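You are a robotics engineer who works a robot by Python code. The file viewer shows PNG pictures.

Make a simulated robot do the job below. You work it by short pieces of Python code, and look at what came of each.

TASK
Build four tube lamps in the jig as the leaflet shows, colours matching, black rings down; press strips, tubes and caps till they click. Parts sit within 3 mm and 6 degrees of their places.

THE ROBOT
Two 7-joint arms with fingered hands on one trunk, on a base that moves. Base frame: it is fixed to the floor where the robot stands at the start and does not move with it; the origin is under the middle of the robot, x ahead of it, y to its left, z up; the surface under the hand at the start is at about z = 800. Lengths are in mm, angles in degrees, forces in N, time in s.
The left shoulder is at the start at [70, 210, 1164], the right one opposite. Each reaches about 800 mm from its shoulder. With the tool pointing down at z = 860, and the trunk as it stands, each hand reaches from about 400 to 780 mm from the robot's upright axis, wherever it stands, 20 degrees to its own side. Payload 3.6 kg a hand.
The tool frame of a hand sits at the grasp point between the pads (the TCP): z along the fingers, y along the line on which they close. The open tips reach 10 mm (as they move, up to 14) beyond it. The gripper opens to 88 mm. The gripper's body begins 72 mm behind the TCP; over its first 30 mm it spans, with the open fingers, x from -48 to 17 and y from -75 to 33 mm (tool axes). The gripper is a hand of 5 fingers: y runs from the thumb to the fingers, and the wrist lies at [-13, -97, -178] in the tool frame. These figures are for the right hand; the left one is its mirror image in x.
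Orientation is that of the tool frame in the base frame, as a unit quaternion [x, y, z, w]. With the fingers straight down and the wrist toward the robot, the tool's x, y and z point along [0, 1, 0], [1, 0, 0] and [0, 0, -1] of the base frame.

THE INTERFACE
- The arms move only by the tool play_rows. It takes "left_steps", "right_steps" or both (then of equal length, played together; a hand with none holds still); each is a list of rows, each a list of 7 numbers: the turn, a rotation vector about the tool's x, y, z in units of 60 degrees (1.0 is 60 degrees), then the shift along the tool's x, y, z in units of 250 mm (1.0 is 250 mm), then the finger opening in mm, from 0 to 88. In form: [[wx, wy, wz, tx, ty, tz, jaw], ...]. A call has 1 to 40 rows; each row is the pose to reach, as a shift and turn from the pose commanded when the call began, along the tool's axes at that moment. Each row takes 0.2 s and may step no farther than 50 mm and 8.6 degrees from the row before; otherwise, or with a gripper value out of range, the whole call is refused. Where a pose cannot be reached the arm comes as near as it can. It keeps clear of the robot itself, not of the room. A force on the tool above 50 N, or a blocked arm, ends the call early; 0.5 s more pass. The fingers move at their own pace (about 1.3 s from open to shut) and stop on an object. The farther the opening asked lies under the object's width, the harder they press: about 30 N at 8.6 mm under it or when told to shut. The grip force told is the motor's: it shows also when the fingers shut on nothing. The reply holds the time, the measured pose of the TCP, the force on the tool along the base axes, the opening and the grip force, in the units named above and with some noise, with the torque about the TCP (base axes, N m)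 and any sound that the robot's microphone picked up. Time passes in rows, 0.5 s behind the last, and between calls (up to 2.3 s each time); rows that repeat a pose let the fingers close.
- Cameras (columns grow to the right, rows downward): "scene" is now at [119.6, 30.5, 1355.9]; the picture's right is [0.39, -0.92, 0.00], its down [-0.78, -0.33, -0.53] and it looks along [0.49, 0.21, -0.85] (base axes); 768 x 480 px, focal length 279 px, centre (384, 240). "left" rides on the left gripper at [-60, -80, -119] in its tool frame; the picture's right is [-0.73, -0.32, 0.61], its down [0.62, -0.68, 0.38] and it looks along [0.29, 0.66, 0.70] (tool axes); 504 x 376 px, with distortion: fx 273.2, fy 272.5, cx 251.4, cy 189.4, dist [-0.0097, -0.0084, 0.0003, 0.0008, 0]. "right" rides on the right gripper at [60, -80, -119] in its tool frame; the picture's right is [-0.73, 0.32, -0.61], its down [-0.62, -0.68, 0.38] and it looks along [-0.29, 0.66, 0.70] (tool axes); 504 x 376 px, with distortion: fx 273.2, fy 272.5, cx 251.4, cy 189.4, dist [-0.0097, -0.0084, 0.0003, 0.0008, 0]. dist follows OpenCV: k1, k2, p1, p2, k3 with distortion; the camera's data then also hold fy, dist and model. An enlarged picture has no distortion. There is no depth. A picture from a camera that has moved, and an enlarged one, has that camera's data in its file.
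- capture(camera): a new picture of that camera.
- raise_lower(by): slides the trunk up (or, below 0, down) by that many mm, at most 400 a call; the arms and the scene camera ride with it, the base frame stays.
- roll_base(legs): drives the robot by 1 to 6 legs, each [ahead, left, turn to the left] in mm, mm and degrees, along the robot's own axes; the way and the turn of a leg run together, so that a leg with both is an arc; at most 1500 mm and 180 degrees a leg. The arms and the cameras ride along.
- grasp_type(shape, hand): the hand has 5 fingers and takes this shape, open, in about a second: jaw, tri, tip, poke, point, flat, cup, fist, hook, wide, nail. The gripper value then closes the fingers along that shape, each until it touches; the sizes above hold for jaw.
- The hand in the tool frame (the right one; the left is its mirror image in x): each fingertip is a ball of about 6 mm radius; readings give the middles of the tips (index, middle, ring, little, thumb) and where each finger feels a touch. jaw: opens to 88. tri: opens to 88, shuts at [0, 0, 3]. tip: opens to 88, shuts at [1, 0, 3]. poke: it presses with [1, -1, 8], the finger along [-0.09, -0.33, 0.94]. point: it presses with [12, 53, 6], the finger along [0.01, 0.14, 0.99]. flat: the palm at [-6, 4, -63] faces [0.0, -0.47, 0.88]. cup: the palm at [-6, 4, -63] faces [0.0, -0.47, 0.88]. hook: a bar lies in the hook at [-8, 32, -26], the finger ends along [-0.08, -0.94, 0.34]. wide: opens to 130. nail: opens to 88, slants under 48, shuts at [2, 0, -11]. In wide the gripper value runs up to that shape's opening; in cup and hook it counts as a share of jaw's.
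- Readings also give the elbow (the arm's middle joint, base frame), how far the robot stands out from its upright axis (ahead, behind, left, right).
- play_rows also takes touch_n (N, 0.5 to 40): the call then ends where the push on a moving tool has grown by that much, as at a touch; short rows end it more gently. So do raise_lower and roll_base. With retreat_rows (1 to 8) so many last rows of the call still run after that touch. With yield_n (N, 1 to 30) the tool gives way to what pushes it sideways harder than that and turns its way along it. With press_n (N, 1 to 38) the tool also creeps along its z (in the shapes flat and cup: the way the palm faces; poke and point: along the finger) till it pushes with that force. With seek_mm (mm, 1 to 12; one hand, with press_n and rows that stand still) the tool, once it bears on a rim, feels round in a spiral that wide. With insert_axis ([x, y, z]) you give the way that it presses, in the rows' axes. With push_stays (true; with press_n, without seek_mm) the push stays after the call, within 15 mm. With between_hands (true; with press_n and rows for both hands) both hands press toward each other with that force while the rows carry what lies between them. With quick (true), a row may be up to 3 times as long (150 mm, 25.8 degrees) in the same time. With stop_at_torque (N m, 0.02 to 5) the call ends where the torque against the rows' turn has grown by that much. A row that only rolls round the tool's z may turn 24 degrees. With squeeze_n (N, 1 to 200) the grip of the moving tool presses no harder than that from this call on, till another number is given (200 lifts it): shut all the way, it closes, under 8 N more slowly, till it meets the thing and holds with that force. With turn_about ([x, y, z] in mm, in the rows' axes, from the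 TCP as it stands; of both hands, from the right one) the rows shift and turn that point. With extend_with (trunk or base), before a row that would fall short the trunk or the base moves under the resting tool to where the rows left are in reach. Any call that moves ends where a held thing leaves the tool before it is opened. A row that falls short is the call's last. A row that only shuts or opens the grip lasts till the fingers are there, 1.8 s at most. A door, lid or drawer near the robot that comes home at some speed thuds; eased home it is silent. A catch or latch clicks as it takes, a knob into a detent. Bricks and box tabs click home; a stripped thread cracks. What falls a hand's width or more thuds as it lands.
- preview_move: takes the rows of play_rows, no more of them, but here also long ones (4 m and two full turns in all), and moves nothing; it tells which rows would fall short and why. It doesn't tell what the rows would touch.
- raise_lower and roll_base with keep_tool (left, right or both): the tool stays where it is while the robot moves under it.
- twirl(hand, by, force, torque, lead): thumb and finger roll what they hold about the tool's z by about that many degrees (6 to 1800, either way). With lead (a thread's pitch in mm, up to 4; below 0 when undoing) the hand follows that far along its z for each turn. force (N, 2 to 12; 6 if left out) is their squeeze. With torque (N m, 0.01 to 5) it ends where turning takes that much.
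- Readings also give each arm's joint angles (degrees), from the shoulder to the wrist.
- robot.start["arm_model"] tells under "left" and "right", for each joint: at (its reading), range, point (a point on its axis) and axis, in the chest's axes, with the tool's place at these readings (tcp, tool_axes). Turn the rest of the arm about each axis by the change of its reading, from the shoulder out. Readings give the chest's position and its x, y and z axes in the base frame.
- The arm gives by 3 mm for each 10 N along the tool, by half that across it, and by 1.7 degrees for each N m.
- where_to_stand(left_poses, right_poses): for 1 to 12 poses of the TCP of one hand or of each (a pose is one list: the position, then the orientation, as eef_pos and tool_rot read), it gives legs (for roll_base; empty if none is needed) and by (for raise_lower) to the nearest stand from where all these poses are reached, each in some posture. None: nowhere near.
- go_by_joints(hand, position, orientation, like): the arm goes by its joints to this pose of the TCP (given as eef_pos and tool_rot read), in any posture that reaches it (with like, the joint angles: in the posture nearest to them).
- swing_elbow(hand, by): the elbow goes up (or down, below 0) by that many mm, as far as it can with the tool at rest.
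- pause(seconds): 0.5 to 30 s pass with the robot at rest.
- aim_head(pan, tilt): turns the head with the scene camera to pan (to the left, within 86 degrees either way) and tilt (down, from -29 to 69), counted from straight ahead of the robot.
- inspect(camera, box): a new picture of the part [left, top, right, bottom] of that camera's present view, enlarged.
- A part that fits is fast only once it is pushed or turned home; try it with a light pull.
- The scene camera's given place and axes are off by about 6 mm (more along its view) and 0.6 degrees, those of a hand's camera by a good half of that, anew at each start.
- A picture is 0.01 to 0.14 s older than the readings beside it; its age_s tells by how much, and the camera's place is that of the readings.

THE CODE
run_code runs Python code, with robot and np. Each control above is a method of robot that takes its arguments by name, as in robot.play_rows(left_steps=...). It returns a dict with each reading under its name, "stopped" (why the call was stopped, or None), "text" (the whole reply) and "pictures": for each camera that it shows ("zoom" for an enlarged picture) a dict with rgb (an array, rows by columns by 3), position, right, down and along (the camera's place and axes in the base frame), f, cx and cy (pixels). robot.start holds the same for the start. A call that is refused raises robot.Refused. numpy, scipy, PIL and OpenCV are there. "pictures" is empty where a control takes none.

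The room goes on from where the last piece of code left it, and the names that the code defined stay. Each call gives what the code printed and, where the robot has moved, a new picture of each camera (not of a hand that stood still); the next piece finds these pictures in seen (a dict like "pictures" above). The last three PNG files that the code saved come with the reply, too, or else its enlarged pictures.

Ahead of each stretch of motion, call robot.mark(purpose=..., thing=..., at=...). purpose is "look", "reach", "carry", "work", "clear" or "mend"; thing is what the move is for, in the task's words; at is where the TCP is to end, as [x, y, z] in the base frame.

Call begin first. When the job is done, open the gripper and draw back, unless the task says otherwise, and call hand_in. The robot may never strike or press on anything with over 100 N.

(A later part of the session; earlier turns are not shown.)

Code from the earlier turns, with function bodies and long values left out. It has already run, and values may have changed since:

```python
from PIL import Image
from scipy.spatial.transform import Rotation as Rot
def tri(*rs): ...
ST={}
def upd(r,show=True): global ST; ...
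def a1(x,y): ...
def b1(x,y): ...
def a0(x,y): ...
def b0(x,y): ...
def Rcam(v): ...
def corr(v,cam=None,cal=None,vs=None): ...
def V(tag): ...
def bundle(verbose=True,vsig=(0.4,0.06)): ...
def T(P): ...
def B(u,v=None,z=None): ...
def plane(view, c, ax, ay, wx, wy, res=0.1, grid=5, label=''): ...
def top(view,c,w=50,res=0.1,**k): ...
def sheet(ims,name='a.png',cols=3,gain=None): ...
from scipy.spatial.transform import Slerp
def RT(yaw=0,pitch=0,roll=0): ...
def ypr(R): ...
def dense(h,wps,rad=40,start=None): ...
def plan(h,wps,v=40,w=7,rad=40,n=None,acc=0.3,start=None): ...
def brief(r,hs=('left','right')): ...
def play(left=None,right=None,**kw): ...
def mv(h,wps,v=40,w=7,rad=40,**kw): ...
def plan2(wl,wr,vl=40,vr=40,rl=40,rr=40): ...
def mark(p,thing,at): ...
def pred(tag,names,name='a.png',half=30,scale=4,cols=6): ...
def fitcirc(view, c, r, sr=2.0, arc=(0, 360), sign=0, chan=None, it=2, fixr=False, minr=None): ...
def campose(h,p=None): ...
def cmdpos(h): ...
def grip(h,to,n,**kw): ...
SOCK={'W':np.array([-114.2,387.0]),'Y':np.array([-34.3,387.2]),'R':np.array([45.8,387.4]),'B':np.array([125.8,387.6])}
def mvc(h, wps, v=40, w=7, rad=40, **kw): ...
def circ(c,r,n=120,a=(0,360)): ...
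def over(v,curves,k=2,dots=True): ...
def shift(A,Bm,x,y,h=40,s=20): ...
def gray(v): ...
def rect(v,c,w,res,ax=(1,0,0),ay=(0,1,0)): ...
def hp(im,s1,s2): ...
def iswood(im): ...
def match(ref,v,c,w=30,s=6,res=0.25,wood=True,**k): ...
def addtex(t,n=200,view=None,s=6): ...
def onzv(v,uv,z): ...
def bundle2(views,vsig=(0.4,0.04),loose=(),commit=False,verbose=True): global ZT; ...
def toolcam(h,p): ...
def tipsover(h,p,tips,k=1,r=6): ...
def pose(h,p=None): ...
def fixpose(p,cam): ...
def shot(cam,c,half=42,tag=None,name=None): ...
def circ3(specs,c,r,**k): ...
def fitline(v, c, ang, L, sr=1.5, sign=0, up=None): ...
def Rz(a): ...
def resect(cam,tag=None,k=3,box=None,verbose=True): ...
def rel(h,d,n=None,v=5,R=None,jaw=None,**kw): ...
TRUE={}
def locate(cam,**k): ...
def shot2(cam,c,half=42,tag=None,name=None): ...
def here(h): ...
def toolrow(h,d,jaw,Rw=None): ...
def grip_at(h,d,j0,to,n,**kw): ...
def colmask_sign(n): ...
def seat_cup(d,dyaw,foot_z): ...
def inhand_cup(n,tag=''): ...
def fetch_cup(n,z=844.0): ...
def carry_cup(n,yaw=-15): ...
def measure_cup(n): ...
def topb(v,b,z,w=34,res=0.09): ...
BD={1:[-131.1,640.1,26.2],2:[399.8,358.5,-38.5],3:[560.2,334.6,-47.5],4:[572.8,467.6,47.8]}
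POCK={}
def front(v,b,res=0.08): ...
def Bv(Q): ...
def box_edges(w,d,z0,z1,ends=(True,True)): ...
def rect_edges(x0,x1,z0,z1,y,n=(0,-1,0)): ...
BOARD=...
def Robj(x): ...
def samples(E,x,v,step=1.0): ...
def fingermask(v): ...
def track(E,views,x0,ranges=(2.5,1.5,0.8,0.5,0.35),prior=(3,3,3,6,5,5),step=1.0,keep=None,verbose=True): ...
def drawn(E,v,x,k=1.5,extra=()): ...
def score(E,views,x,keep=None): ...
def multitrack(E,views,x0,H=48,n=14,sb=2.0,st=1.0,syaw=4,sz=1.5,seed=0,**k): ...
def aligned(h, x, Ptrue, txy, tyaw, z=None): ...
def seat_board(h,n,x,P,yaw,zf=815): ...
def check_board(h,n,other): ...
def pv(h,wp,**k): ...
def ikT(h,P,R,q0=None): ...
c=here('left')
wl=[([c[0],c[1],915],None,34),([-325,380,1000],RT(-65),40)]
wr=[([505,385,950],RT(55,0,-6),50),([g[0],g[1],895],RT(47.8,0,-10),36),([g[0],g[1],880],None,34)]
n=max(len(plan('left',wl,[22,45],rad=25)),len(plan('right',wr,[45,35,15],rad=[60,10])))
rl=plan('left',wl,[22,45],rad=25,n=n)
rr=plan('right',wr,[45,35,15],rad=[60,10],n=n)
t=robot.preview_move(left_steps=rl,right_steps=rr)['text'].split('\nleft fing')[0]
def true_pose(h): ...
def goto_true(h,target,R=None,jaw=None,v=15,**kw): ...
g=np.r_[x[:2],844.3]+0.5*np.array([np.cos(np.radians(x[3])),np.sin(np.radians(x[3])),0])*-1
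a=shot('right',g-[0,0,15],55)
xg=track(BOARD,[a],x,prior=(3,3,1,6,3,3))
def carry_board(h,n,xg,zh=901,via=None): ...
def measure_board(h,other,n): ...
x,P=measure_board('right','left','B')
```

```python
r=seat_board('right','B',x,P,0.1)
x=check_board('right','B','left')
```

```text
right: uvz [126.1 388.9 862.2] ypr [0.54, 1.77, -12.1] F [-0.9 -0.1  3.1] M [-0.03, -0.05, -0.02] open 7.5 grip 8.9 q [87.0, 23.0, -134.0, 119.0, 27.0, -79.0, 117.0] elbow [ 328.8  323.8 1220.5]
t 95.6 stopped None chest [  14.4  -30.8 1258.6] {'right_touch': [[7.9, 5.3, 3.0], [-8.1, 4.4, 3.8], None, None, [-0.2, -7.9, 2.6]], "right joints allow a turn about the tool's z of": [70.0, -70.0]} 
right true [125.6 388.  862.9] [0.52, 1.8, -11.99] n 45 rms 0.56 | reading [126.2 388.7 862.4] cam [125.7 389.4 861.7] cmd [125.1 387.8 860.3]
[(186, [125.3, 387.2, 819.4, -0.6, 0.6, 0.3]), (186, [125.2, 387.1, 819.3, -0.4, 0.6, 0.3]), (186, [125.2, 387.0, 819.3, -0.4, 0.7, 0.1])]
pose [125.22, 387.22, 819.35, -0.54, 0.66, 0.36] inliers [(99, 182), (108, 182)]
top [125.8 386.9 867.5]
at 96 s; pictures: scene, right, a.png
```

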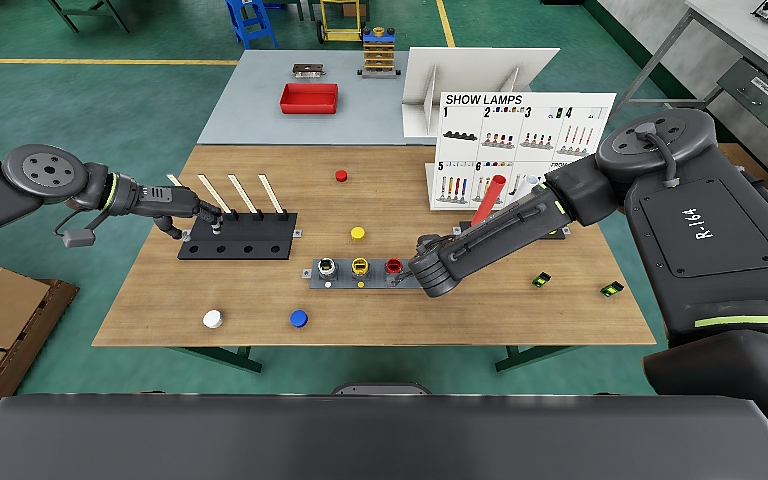

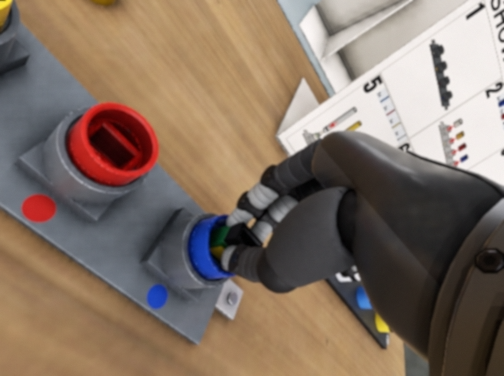

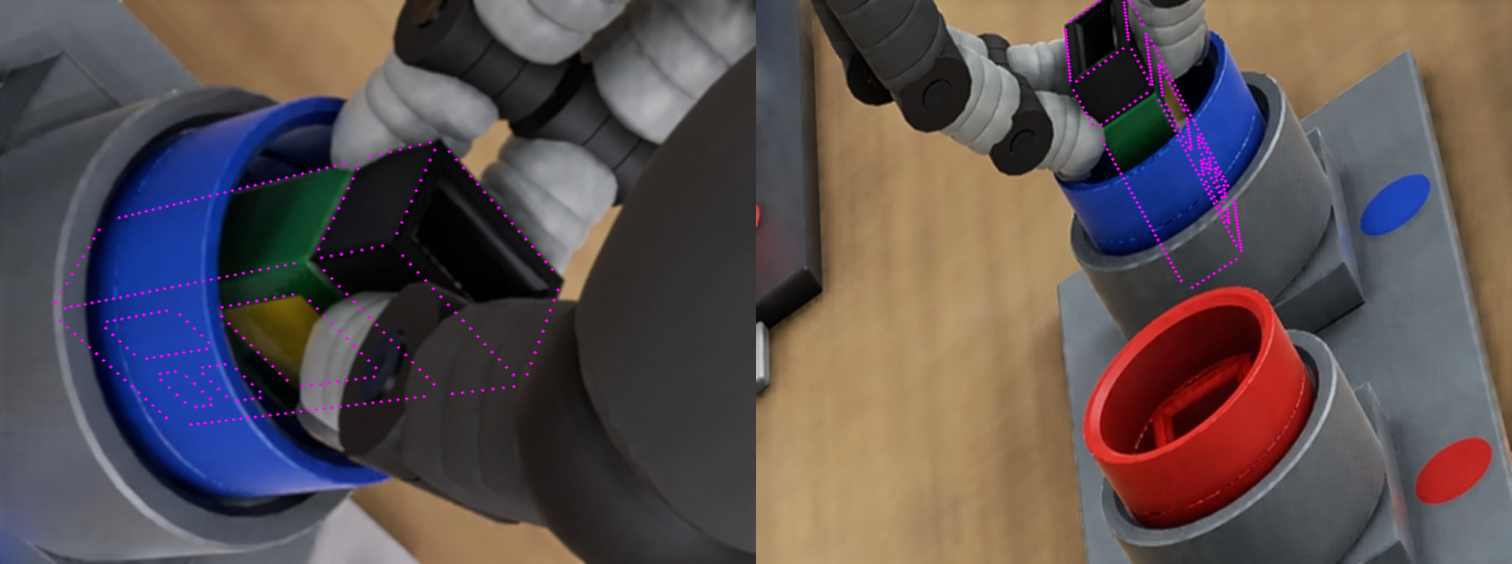

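```python
def fetch_board(i):
    c=here('right'); g=np.array([*BD[i][:2],844.])
    wp=[([c[0],c[1],905],None,34),([g[0],g[1],905],RT(BD[i][2]),36),(g,None,34)]
    if not pv('right',wp): return
    mark('clear','driver board',[c[0],c[1],890])
    play(right=[[0,0,0,0,0,0,30.]])
    mark('reach','driver board',g)
    mvc('right',wp,v=[22,45,18],rad=[22,30])
    locate('right'); a=shot2('right',g-[0,0,15],55)
    x=multitrack(BOARD,[a],np.r_[BD[i][:2],800,BD[i][2],0,0],n=6,sb=1.0,st=1.0,syaw=2,sz=0.3,prior=(3,3,0.3,4,0.3,0.3)); d=x[:3]+Robj(x)@[0,0,48.2]-true_pose('right'); print('board-tcp',d)
    Image.fromarray(drawn(BOARD,a,x)).save('a.png'); return x,d
x,d=fetch_board(3)
```

```text
14 every row is in reach
right: uvz [126.  390.2 861.8] ypr [0.52, 1.85, -12.09] F [0.1 6.1 2.9] M [-0.03, -0.03, -0.03] open 31.0 grip 0.0 q [87.0, 23.0, -134.0, 118.0, 27.0, -79.0, 116.0] elbow [ 328.5  324.4 1222.1]
t 97.4 stopped None chest [  12.4  -31.8 1258.4] {'left_mean force': [0.03, 0.02, 0.35], 'right_mean force': [1.78, 1.03, 2.7], 'right_touch': [None, None, None, None, [2.7, -23.2, 8.9]], "right joints allow a turn about the tool's z of": [70.0, -70.0]} 
right: uvz [561.5 335.1 845.7] ypr [-47.31, -0.08, -0.17] F [-0.5  0.  -0.6] M [-0.02, -0.0, -0.01] open 33.8 grip 0.0 q [80.0, 89.0, -126.0, 102.0, 23.0, -42.0, 106.0] elbow [ 532.5   55.7 1230.8]
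t 102.1 stopped None chest [  14.5  -32.6 1254.7] {"right joints allow a turn about the tool's z of": [130.0, -30.0]} 
right true [560.8 334.9 845.6] [-47.19, -0.1, -0.16] n 7 rms 0.67 | reading [561.6 335.1 846. ] cam [561.3 335.3 844.9] cmd [560.3 334.4 845. ]
[(177, [561.3, 335.1, 799.4, -46.8, 0.1, -0.4]), (177, [561.3, 335.1, 799.5, -46.8, 0.1, -0.3]), (177, [561.3, 335.1, 799.5, -46.8, 0.1, -0.4])]
pose [561.31, 335.14, 799.38, -46.67, 0.19, -0.41] inliers [(305, 372)]
board-tcp [0.9 0.4 2. ]
at 102 s; pictures: scene, right, a.png
```

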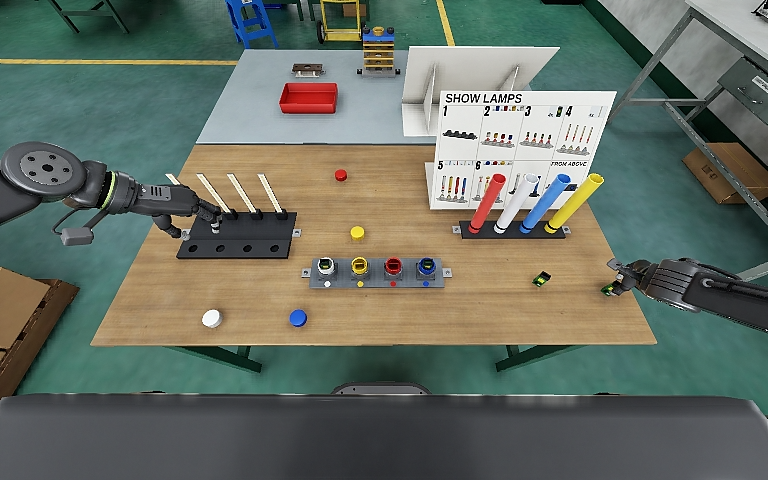

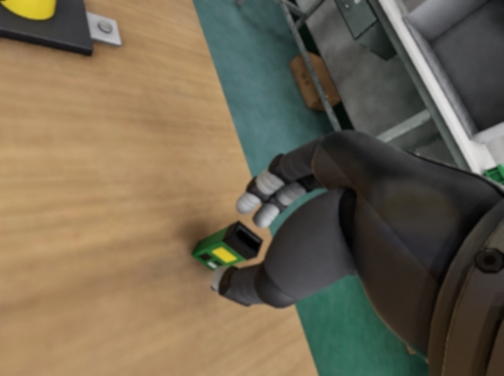

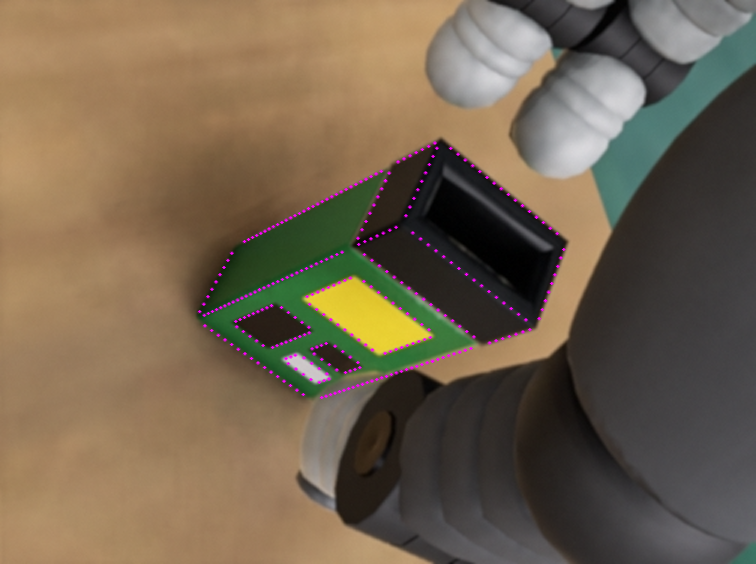

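```python
grip_at('right',[0.7,0.3,-0.8],28,0,9)
a=shot('right',np.r_[x[:2],829],55); xg=multitrack(BOARD,[a],x,n=8,sb=0.7,st=0.7,syaw=4,sz=0.5,prior=(3,3,1,6,3,3))
carry_board('right','R',xg)
x,P=measure_board('right','left','R')
```

```text
right: uvz [560.8 335.8 845.1] ypr [-47.31, -0.1, -0.24] F [-0.  -0.8  0.7] M [-0.01, 0.04, 0.01] open 9.9 grip 8.8 q [80.0, 89.0, -126.0, 102.0, 23.0, -42.0, 106.0] elbow [ 532.5   55.7 1230.8]
t 104.2 stopped None chest [  14.5  -32.6 1254.7] {'right_touch': [[7.9, 5.1, 3.3], [-6.8, 5.2, 2.8], None, None, [0.3, -6.6, 1.4]], "right joints allow a turn about the tool's z of": [130.0, -30.0]} 
tips [[8.6, 8.9, 2.8], [-7.6, 8.9, 3.5], [-21.4, -6.1, -50.8], [-30.0, -7.6, -55.3], [0.0, -10.9, 2.0]]
[(146, [560.0, 335.2, 800.2, -45.6, 0.1, -0.7]), (145, [560.0, 335.2, 800.2, -45.5, 0.1, -0.7]), (145, [560.0, 335.2, 800.2, -45.5, 0.1, -0.7])]
pose [559.99, 335.2, 800.16, -45.51, 0.16, -0.68] inliers [(249, 372)]
right: uvz [ 46.6 388.6 901.3] ypr [-2.38, -0.1, -0.24] F [-0.8 -0.2 -0.1] M [-0.02, 0.01, 0.01] open 9.3 grip 8.6 q [94.0, 15.0, -130.0, 119.0, 36.0, -74.0, 127.0] elbow [ 284.1  337.5 1254.1]
t 109.9 stopped None chest [  14.1  -29.9 1254.2] {'right_touch': [[6.5, 4.8, 2.9], [-8.2, 5.8, 3.2], None, None, [0.3, -7.1, 1.7]], "right joints allow a turn about the tool's z of": [80.0, -360.0]} 
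right true [ 45.9 387.4 901.1] [-2.38, -0.09, -0.17] n 61 rms 0.62 | reading [ 46.8 388.7 901.4] cam [ 46.  388.4 900.9] cmd [ 45.8 388.  899.8]
[(334, [46.8, 384.8, 856.1, -1.1, -1.0, -2.9]), (334, [46.9, 384.8, 856.1, -1.1, -1.0, -2.8]), (334, [46.8, 384.8, 856.1, -1.1, -1.0, -2.9])]
pose [46.8, 384.77, 856.08, -1.01, -0.97, -2.94] inliers [(251, 372), (305, 372)]
foot-pocket [ 1.2 -1.9] top-tcp [ 0.1 -0.1  3.1]
at 110 s; pictures: scene, right
```

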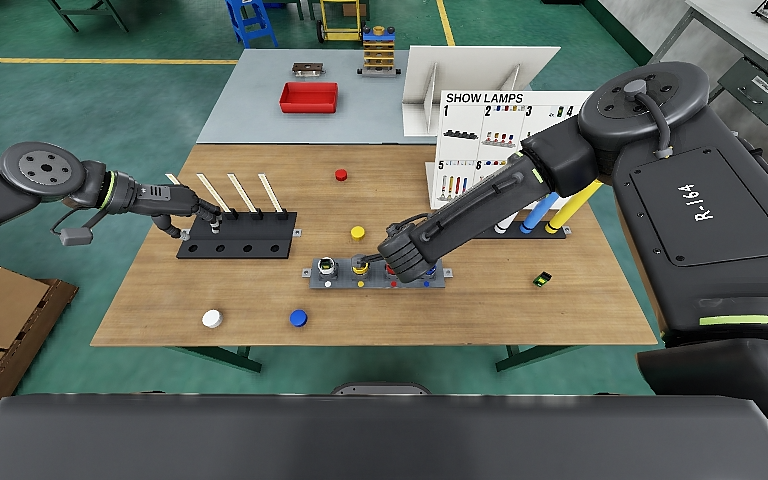

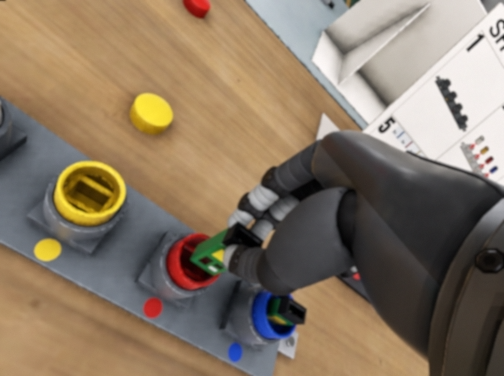

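```python
r=seat_board('right','R',x,P,-0.2,zf=816)
x=check_board('right','R','left')
```

```text
right: uvz [ 45.8 388.7 864.4] ypr [-1.54, 2.94, 0.61] F [-0.2 -0.2  1. ] M [0.0, 0.03, -0.01] open 9.3 grip 8.9 q [88.0, 13.0, -134.0, 116.0, 27.0, -74.0, 131.0] elbow [ 274.9  334.2 1226.3]
t 113.2 stopped stopped in row 13 (right hand): the force on the tool changed by as much as was asked; the commanded pose now lies on the row's line, as far along as the tool got chest [  14.1  -30.  1254.2] {'right_touch': [[6.8, 5.3, 3.3], [-8.4, 5.5, 3.4], None, None, [-0.5, -6.6, 2.3]], "right joints allow a turn about the tool's z of": [60.0, -360.0], 'stopped in row 13 (right hand)': "the force on the tool changed by as much as was asked; the commanded pose now lies on the row's line, as far along as the tool got"} 
right true [ 45.7 388.  864. ] [-1.48, 2.89, 0.71] n 43 rms 0.7 | reading [ 45.7 388.7 865.2] cam [ 46.  388.6 862.1] cmd [ 45.5 387.5 863. ]
[(200, [45.4, 386.9, 819.1, -1.0, 0.3, -0.7]), (200, [45.5, 386.9, 819.1, -1.0, 0.3, -0.7]), (200, [45.4, 386.9, 819.1, -1.1, 0.4, -0.8])]
pose [45.45, 386.81, 819.1, -0.83, 0.28, -0.84] inliers [(84, 181), (124, 181)]
top [ 45.7 387.5 867.3]
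at 113 s; pictures: scene, right, a.png
```

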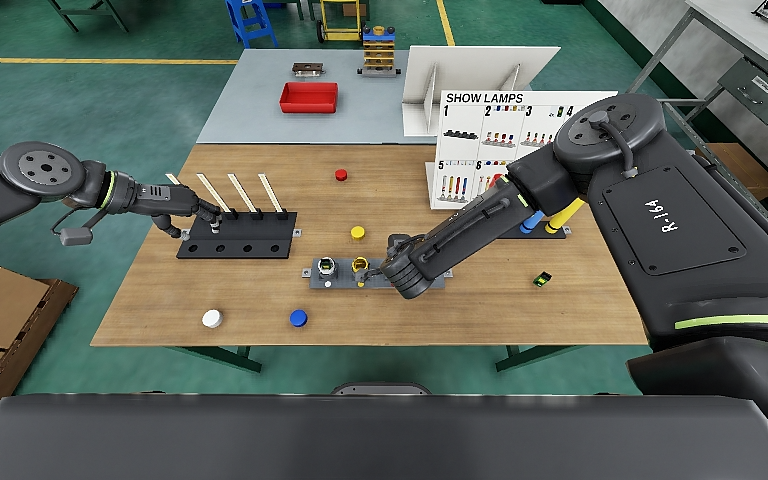

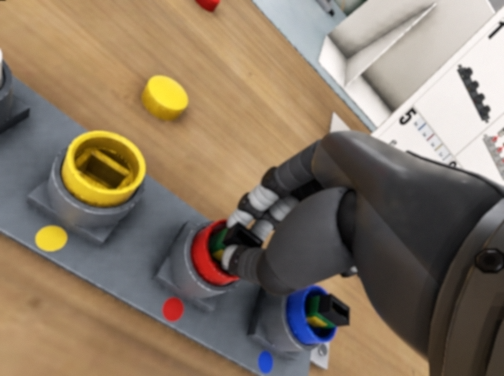

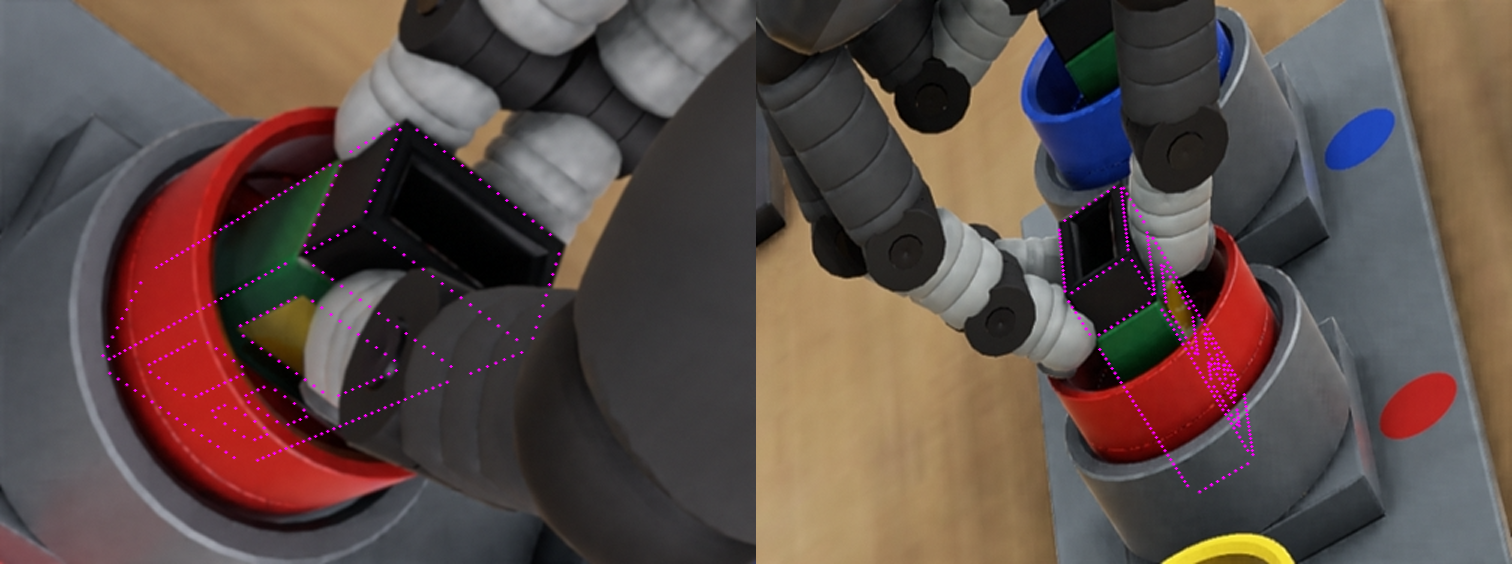

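```python
def fetch_board(i):
    c=here('right'); g=np.array([*BD[i][:2],844.3])
    wp=[([c[0],c[1],905],None,30),([g[0],g[1],905],RT(BD[i][2]),36),(g,None,34)]
    if not pv('right',wp): return
    mark('clear','driver board',[c[0],c[1],890])
    play(right=[[0,0,0,0,0,0,22.]])
    mark('reach','driver board',g)
    mvc('right',wp,v=[22,45,18],rad=[22,30])
    locate('right'); a=shot2('right',g-[0,0,15],55)
    x=multitrack(BOARD,[a],np.r_[BD[i][:2],800,BD[i][2],0,0],n=6,sb=1.0,st=1.0,syaw=2,sz=0.3,prior=(3,3,0.3,4,0.3,0.3)); d=x[:3]+Robj(x)@[0,0,48.2]-true_pose('right'); print('board-tcp',d)
    Image.fromarray(drawn(BOARD,a,x)).save('a.png'); return x,d
x,d=fetch_board(2)
```

```text
12 every row is in reach
right: uvz [ 45.8 388.6 864.1] ypr [-1.53, 2.91, 0.65] F [ 0.2 -0.4  0.6] M [0.01, -0.01, 0.01] open 22.2 grip 0.0 q [88.0, 13.0, -134.0, 116.0, 27.0, -74.0, 131.0] elbow [ 276.7  336.8 1221.2]
t 114.8 stopped None chest [  14.1  -30.  1254.2] {'left_mean force': [0.05, 0.1, 0.07], 'right_mean force': [-0.02, -0.07, 0.28], "right joints allow a turn about the tool's z of": [60.0, -360.0]} 
right: uvz [400.6 361.2 840.8] ypr [-38.05, -0.07, 0.15] F [-0.7 -0.6 -0.4] M [-0.01, 0.0, 0.02] open 34.4 grip 0.0 q [79.0, 75.0, -127.0, 118.0, 16.0, -62.0, 118.0] elbow [ 518.1  130.5 1217.4]
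t 118.7 stopped None chest [  15.   -32.8 1251.7] {"right joints allow a turn about the tool's z of": [80.0, -60.0]} 
right true [400.3 360.1 842.5] [-38.01, -0.1, 0.2] n 13 rms 0.55 | reading [400.6 361.3 840.6] cam [400.7 360.8 841.4] cmd [399.4 359.9 844.1]
[(168, [400.1, 358.8, 799.6, -38.0, -0.1, -0.3]), (168, [400.1, 358.8, 799.5, -37.8, -0.1, -0.3]), (168, [400.1, 358.8, 799.6, -38.0, -0.1, -0.3])]
pose [400.09, 358.83, 799.47, -37.8, -0.01, -0.33] inliers [(284, 372)]
board-tcp [-0.1 -1.   5.2]
at 119 s; pictures: scene, right, a.png
```

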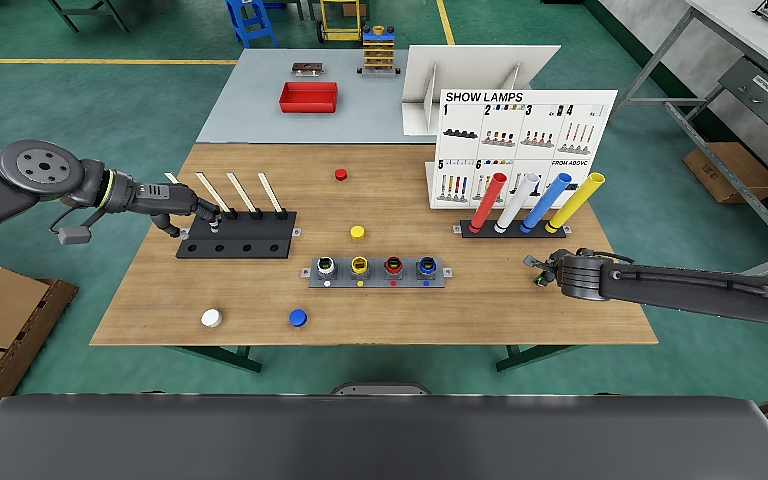

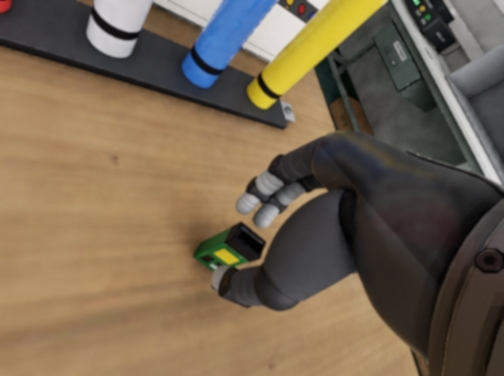

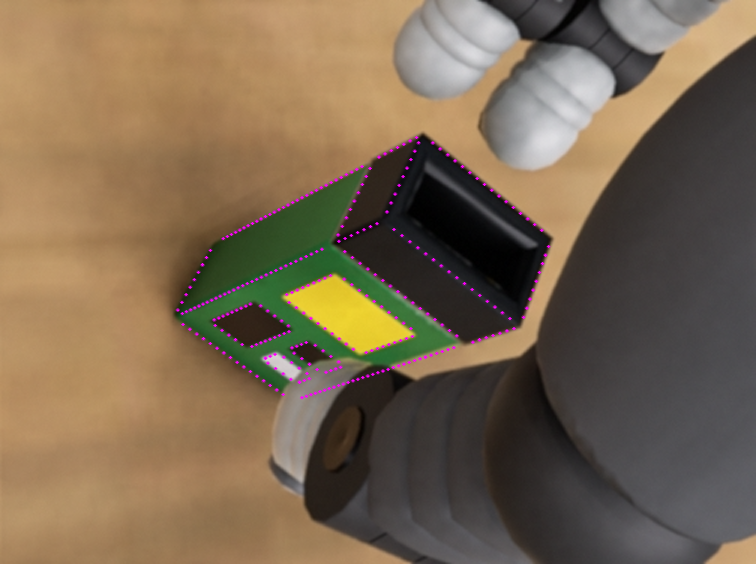

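```python
grip_at('right',[-0.1,-1.0,2.2],28,0,9)
a=shot('right',np.r_[x[:2],829],55); xg=multitrack(BOARD,[a],x,n=8,sb=0.7,st=0.7,syaw=4,sz=0.5,prior=(3,3,1,6,3,3))
if pv('right',[([400,359,930],),([*SOCK['Y'],930],RT(0)),([*SOCK['Y'],862],RT(0,3))]):
    carry_board('right','Y',xg)
    x,P=measure_board('right','left','Y')
```

```text
right: uvz [400.5 358.7 844.2] ypr [-38.05, -0.1, 0.22] F [-0.  -1.1  0.7] M [-0.04, -0.04, -0.01] open 6.1 grip 8.6 q [79.0, 75.0, -127.0, 119.0, 16.0, -62.0, 118.0] elbow [ 516.8  127.7 1218.4]
t 120.9 stopped None chest [  14.8  -32.8 1251.7] {'right_touch': [[7.1, 2.8, 3.5], [-7.7, 2.2, 4.3], None, None, [0.0, -9.3, 2.1]], "right joints allow a turn about the tool's z of": [80.0, -50.0]} 
tips [[7.4, 7.0, 3.7], [-7.7, 6.5, 3.8], [-21.1, -6.3, -50.9], [-29.9, -6.3, -56.2], [0.4, -13.3, 1.6]]
[(108, [410.9, 359.8, 777.7, -30.3, 4.0, -6.7]), (96, [409.8, 359.2, 778.1, -43.9, 2.1, -7.5]), (94, [414.1, 361.0, 775.1, -43.0, 1.3, -4.8])]
pose [411.35, 359.98, 776.65, -30.5, 4.63, -7.01] inliers [(183, 372)]
13 every row is in reach
right: uvz [-36.6 389.  901. ] ypr [-6.45, 0.03, 0.01] F [ 0.1 -0.6 -1.2] M [-0.01, -0.02, 0.02] open 6.2 grip 9.3 q [92.0, -1.0, -126.0, 107.0, 47.0, -76.0, 131.0] elbow [ 200.7  339.5 1250.3]
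t 125.5 stopped None chest [  13.   -31.5 1254.1] {'right_touch': [[6.8, 2.5, 3.3], [-7.7, 2.7, 4.3], None, None, [-0.2, -8.5, 2.1]], "right joints allow a turn about the tool's z of": [70.0, -190.0]} 
right true [-36.7 389.  901.1] [-6.52, 0.06, 0.06] n 44 rms 0.73 | reading [-36.4 388.6 901.2] cam [-37.2 390.3 900.4] cmd [-35.4 388.3 900.2]
[(320, [-36.3, 386.2, 855.1, -4.6, 0.2, -0.5]), (319, [-36.3, 386.2, 855.1, -4.6, 0.2, -0.5]), (319, [-36.3, 386.2, 855.0, -4.5, 0.3, -0.5])]
pose [-36.31, 386.22, 855.04, -4.59, 0.26, -0.49] inliers [(235, 372), (301, 372)]
foot-pocket [-1.1 -0.3] top-tcp [ 0.7 -2.4  2.1]
at 126 s; pictures: scene, right
```

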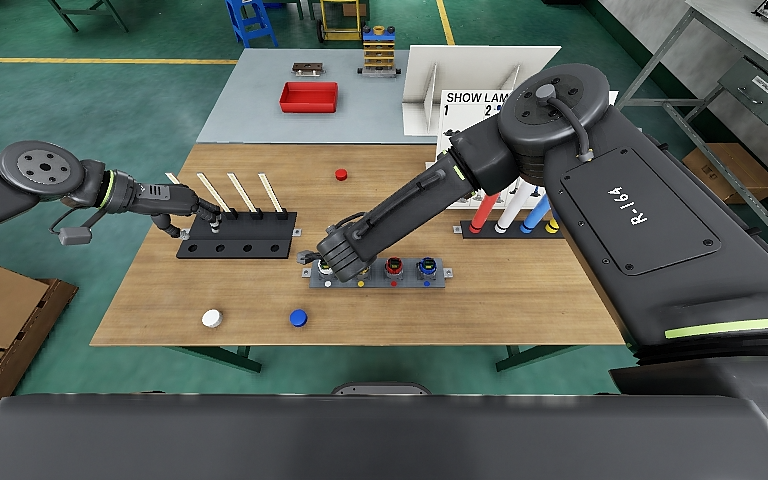

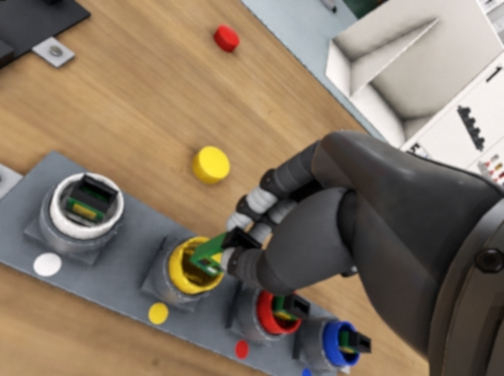

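```python
r=seat_board('right','Y',x,P,1.2,zf=816)
x=check_board('right','Y','left')
```

```text
right: uvz [-35.5 388.2 883.4] ypr [-0.85, 0.17, -0.16] F [-0.1 -0.3  1.4] M [-0.05, -0.03, 0.0] open 6.7 grip 8.5 q [91.0, -0.0, -128.0, 107.0, 42.0, -73.0, 128.0] elbow [ 203.4  341.9 1239.4]
t 128.1 stopped stopped in row 11 (right hand): the force on the tool changed by as much as was asked; the commanded pose now lies on the row's line, as far along as the tool got chest [  13.   -31.1 1254. ] {'right_touch': [[6.2, 3.1, 3.0], [-6.1, 2.9, 2.4], None, None, [0.9, -9.5, 1.7]], "right joints allow a turn about the tool's z of": [70.0, -190.0], 'stopped in row 11 (right hand)': "the force on the tool changed by as much as was asked; the commanded pose now lies on the row's line, as far along as the tool got"} 
right true [-34.6 387.8 883.5] [-0.81, 0.21, -0.13] n 48 rms 0.64 | reading [-35.8 387.9 883.3] cam [-34.9 389.1 883.8] cmd [-35.1 388.  883.2]
[(149, [-39.2, 382.9, 823.1, 4.8, 0.9, -1.4]), (144, [-34.8, 382.9, 819.1, 7.6, -0.3, -3.3]), (127, [-36.4, 385.9, 817.0, 4.2, 0.5, -1.2])]
pose [-39.31, 382.36, 823.37, 4.77, 0.83, -2.01] inliers [(87, 214), (95, 214)]
top [-38.8 384.1 871.5]
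at 128 s; pictures: scene, right, a.png
```

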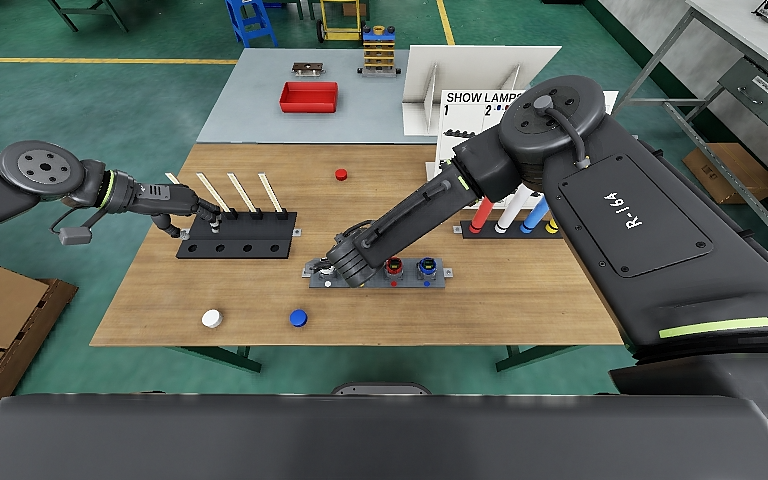

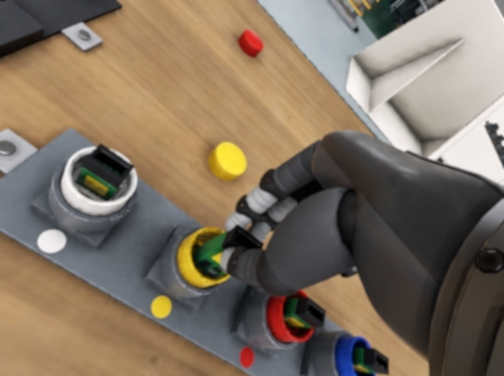

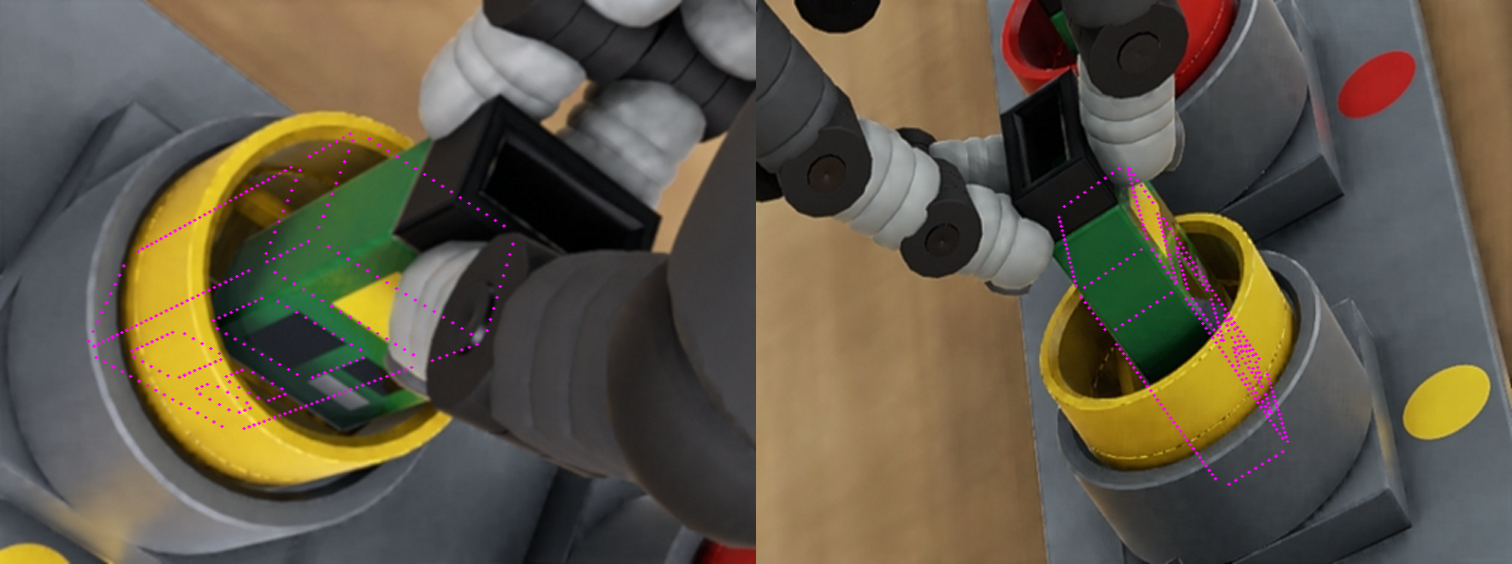

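```python
P=true_pose('right'); a=shot2('right',P-[0,0,28],50); b=shot2('left',P-[0,0,25],32)
x=multitrack(BOARD,[a,b],np.r_[P+[0.6,-2.5,-45.8],1,0,0],n=12,sb=1,st=0.7,syaw=3,sz=0.8)
o=circ3([(a,dict(arc=(100,250))),(b,dict(arc=[(-80,-20),(30,90)]))],[*SOCK['Y'],851.7],18,sr=1.5,fixr=True,sign=-1,chan=colmask_sign('Y')); print('cup',o)
print('top',x[:3]+Robj(x)@[0,0,48.2])
sheet([drawn(BOARD,a,x),drawn(BOARD,b,x),top(a,[*SOCK['Y'],837.7],w=40,res=0.07),top(b,[*SOCK['Y'],837.7],w=40,res=0.07)],cols=2,gain=0.6)
```

```text
[(291, [-33.8, 383.2, 839.0, 1.0, -0.5, -2.7]), (291, [-33.7, 383.3, 839.1, 1.0, -0.6, -2.6]), (291, [-33.8, 383.3, 839.1, 0.9, -0.5, -2.7])]
pose [-33.78, 383.23, 839.07, 0.94, -0.52, -2.71] inliers [(236, 372), (254, 372)]
cup (array([-35.1, 386.6, 851.3]), [0.0, 0.0], [([-35.3, 386.4], 18.0, 0.05, 0.56), ([-35.6, 386.4], 18.0, 0.03, 0.9)])
top [-34.3 385.5 887.2]
at 128 s; pictures: a.png
```

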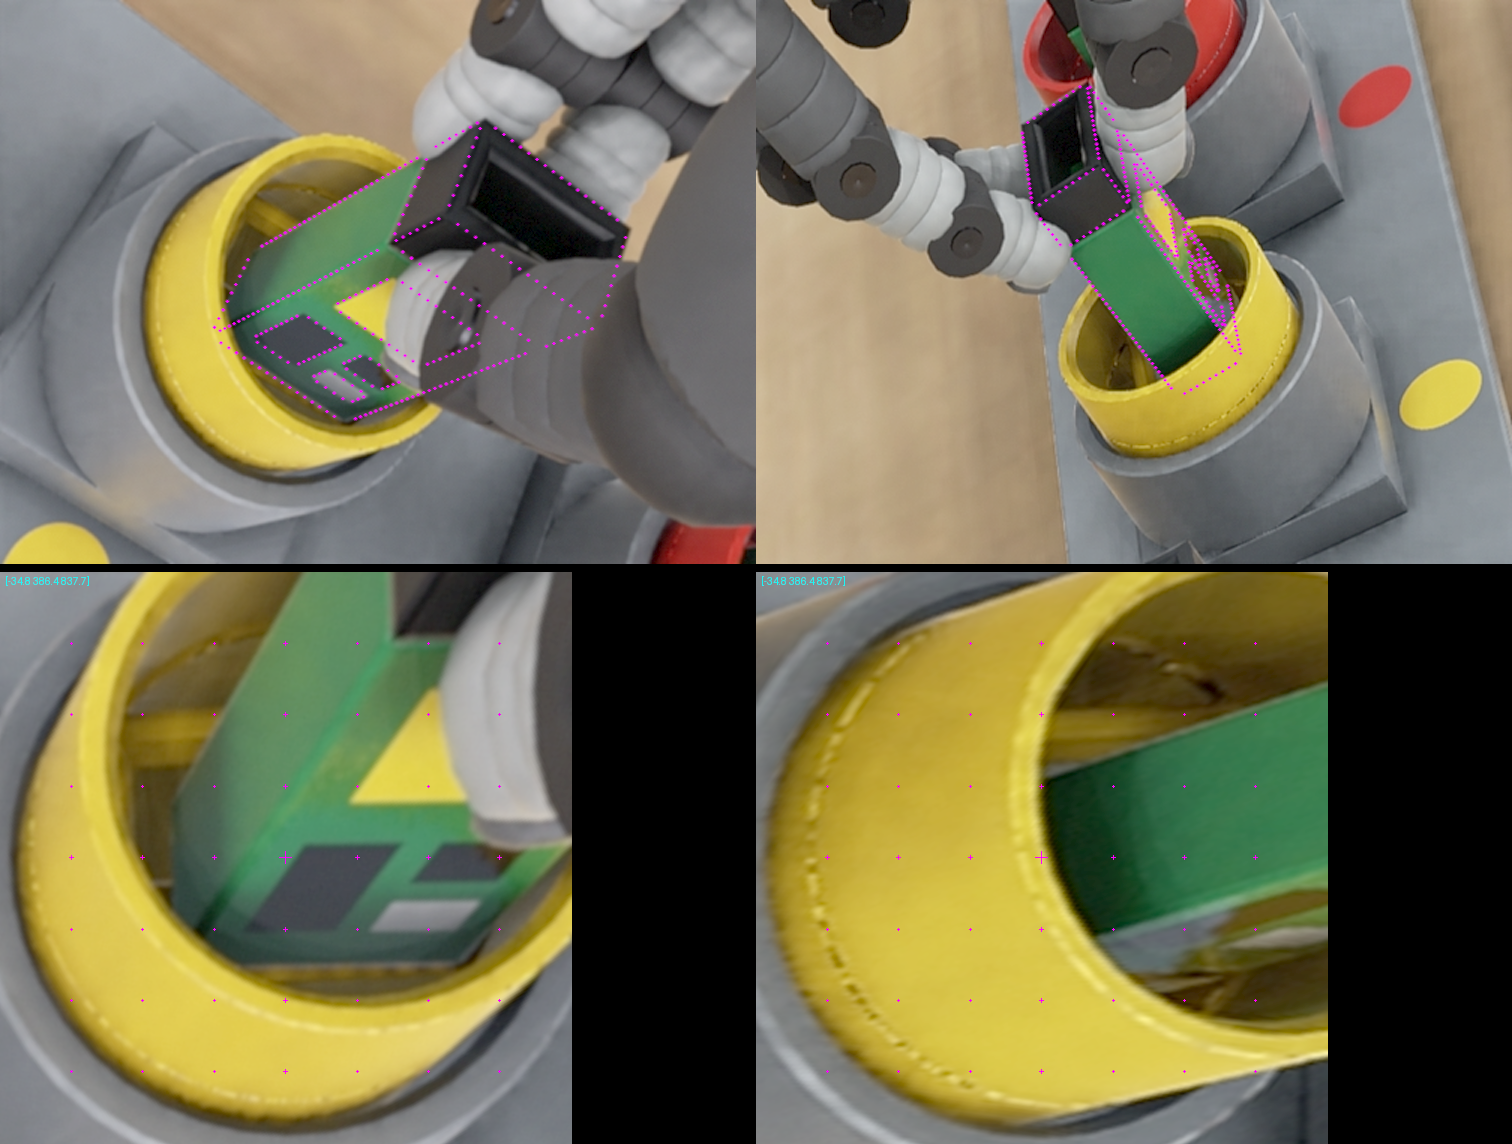

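```python
mark('mend','driver board',[*SOCK['Y'],864])
t1,R1=aligned('right',x,P,[-35.1,386.6],1.5,z=841.0)
P0=T(pose('right')[0])
mv('right',[(P0+[0,0,1.8],),(t1,R1)],v=2.5,w=1.8,rad=0.8)
P=T(locate('right')[0]); locate('left',verbose=False); a=shot2('right',P-[0,0,28],50); b=shot2('left',P-[0,0,25],32)
x=multitrack(BOARD,[a,b],np.r_[-35.1,386.6,841,1.5,0,0],n=12,sb=1,st=0.7,syaw=2,sz=0.8)
print('top',x[:3]+Robj(x)@[0,0,48.2])
sheet([drawn(BOARD,a,x),drawn(BOARD,b,x)],cols=2,gain=0.7)
```

```text
right: uvz [-36.  388.5 883.5] ypr [-0.25, 2.98, 0.1] F [-0.2 -0.8  0.6] M [-0.01, 0.0, 0.03] open 5.6 grip 9.3 q [90.0, -1.0, -128.0, 108.0, 39.0, -75.0, 130.0] elbow [ 200.4  341.2 1236.2]
t 129.9 stopped None chest [  13.1  -31.5 1254.1] {'right_touch': [[6.9, 3.5, 3.9], [-7.0, 3.0, 3.5], None, None, [1.0, -8.7, 2.2]], "right joints allow a turn about the tool's z of": [70.0, -210.0]} 
right true [-36.2 388.9 884.5] [-0.31, 3.0, 0.19] n 47 rms 0.64 | reading [-36.1 388.2 883.3] cam [-35.6 389.3 884.1] cmd [-35.9 389.3 885.2]
[(293, [-36.2, 386.3, 839.2, 1.0, 0.2, -0.6]), (293, [-36.2, 386.3, 839.2, 1.0, 0.2, -0.6]), (293, [-36.2, 386.3, 839.2, 1.0, 0.2, -0.6])]
pose [-36.19, 386.31, 839.19, 1.0, 0.17, -0.6] inliers [(225, 372), (253, 372)]
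top [-36.1 386.8 887.4]
at 130 s; pictures: scene, a.png
```

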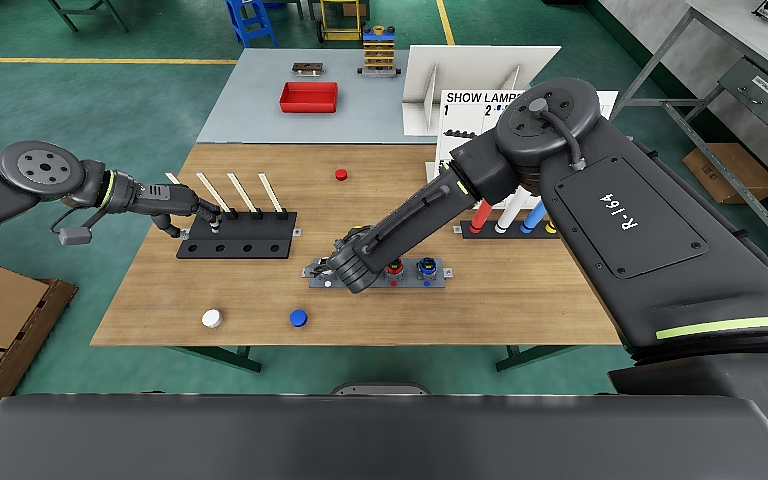

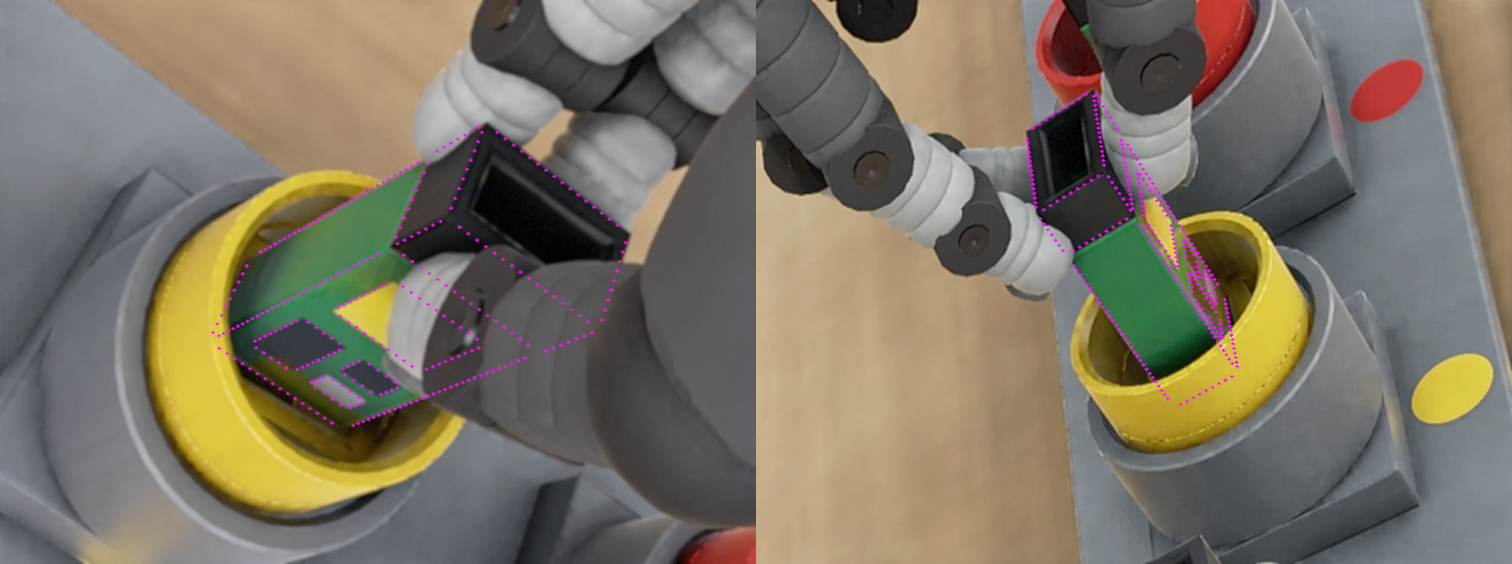

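```python
mark('carry','driver board',[*SOCK['Y'],864])
P0,R0_=pose('right'); P0=T(P0)
r=mv('right',[(P0+[0.5,0.8,-1],),(P0+[0.5,0.8,-10],),(P0+[0.5,0.8,-24],Rz(-0.8)@R0_)],v=[2,4,5],rad=0.5,touch_n=5)
if ST['right_eef_pos'][2]<868: x=check_board('right','Y','left')
```

```text
right: uvz [-35.7 388.2 863.5] ypr [-0.94, 2.87, 0.54] F [0.3 0.2 1.5] M [-0.01, 0.01, 0.06] open 6.4 grip 8.5 q [85.0, 0.0, -128.0, 105.0, 35.0, -76.0, 128.0] elbow [ 209.2  339.1 1209.6]
t 132.6 stopped stopped in row 9 (right hand): the force on the tool changed by as much as was asked; the commanded pose now lies on the row's line, as far along as the tool got chest [  12.8  -30.4 1253.2] {'right_touch': [[6.5, 3.1, 2.3], [-7.1, 2.9, 3.0], None, None, [1.5, -8.8, 2.4]], "right joints allow a turn about the tool's z of": [70.0, -210.0], 'stopped in row 9 (right hand)': "the force on the tool changed by as much as was asked; the commanded pose now lies on the row's line, as far along as the tool got"} 
right true [-35.3 389.  864.2] [-0.89, 2.92, 0.57] n 44 rms 0.73 | reading [-35.9 388.1 863.3] cam [-34.9 388.5 864. ] cmd [-35.5 390.2 862.8]
[(185, [-35.6, 386.7, 819.3, -0.3, 0.8, -0.0]), (185, [-35.5, 386.6, 819.4, -0.3, 0.8, -0.1]), (172, [-35.4, 389.3, 819.2, -0.3, 0.8, 3.1])]
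pose [-35.56, 386.65, 819.29, -0.1, 0.87, -0.1] inliers [(84, 182), (126, 182)]
top [-34.8 386.7 867.5]
at 133 s; pictures: scene, right, a.png
```

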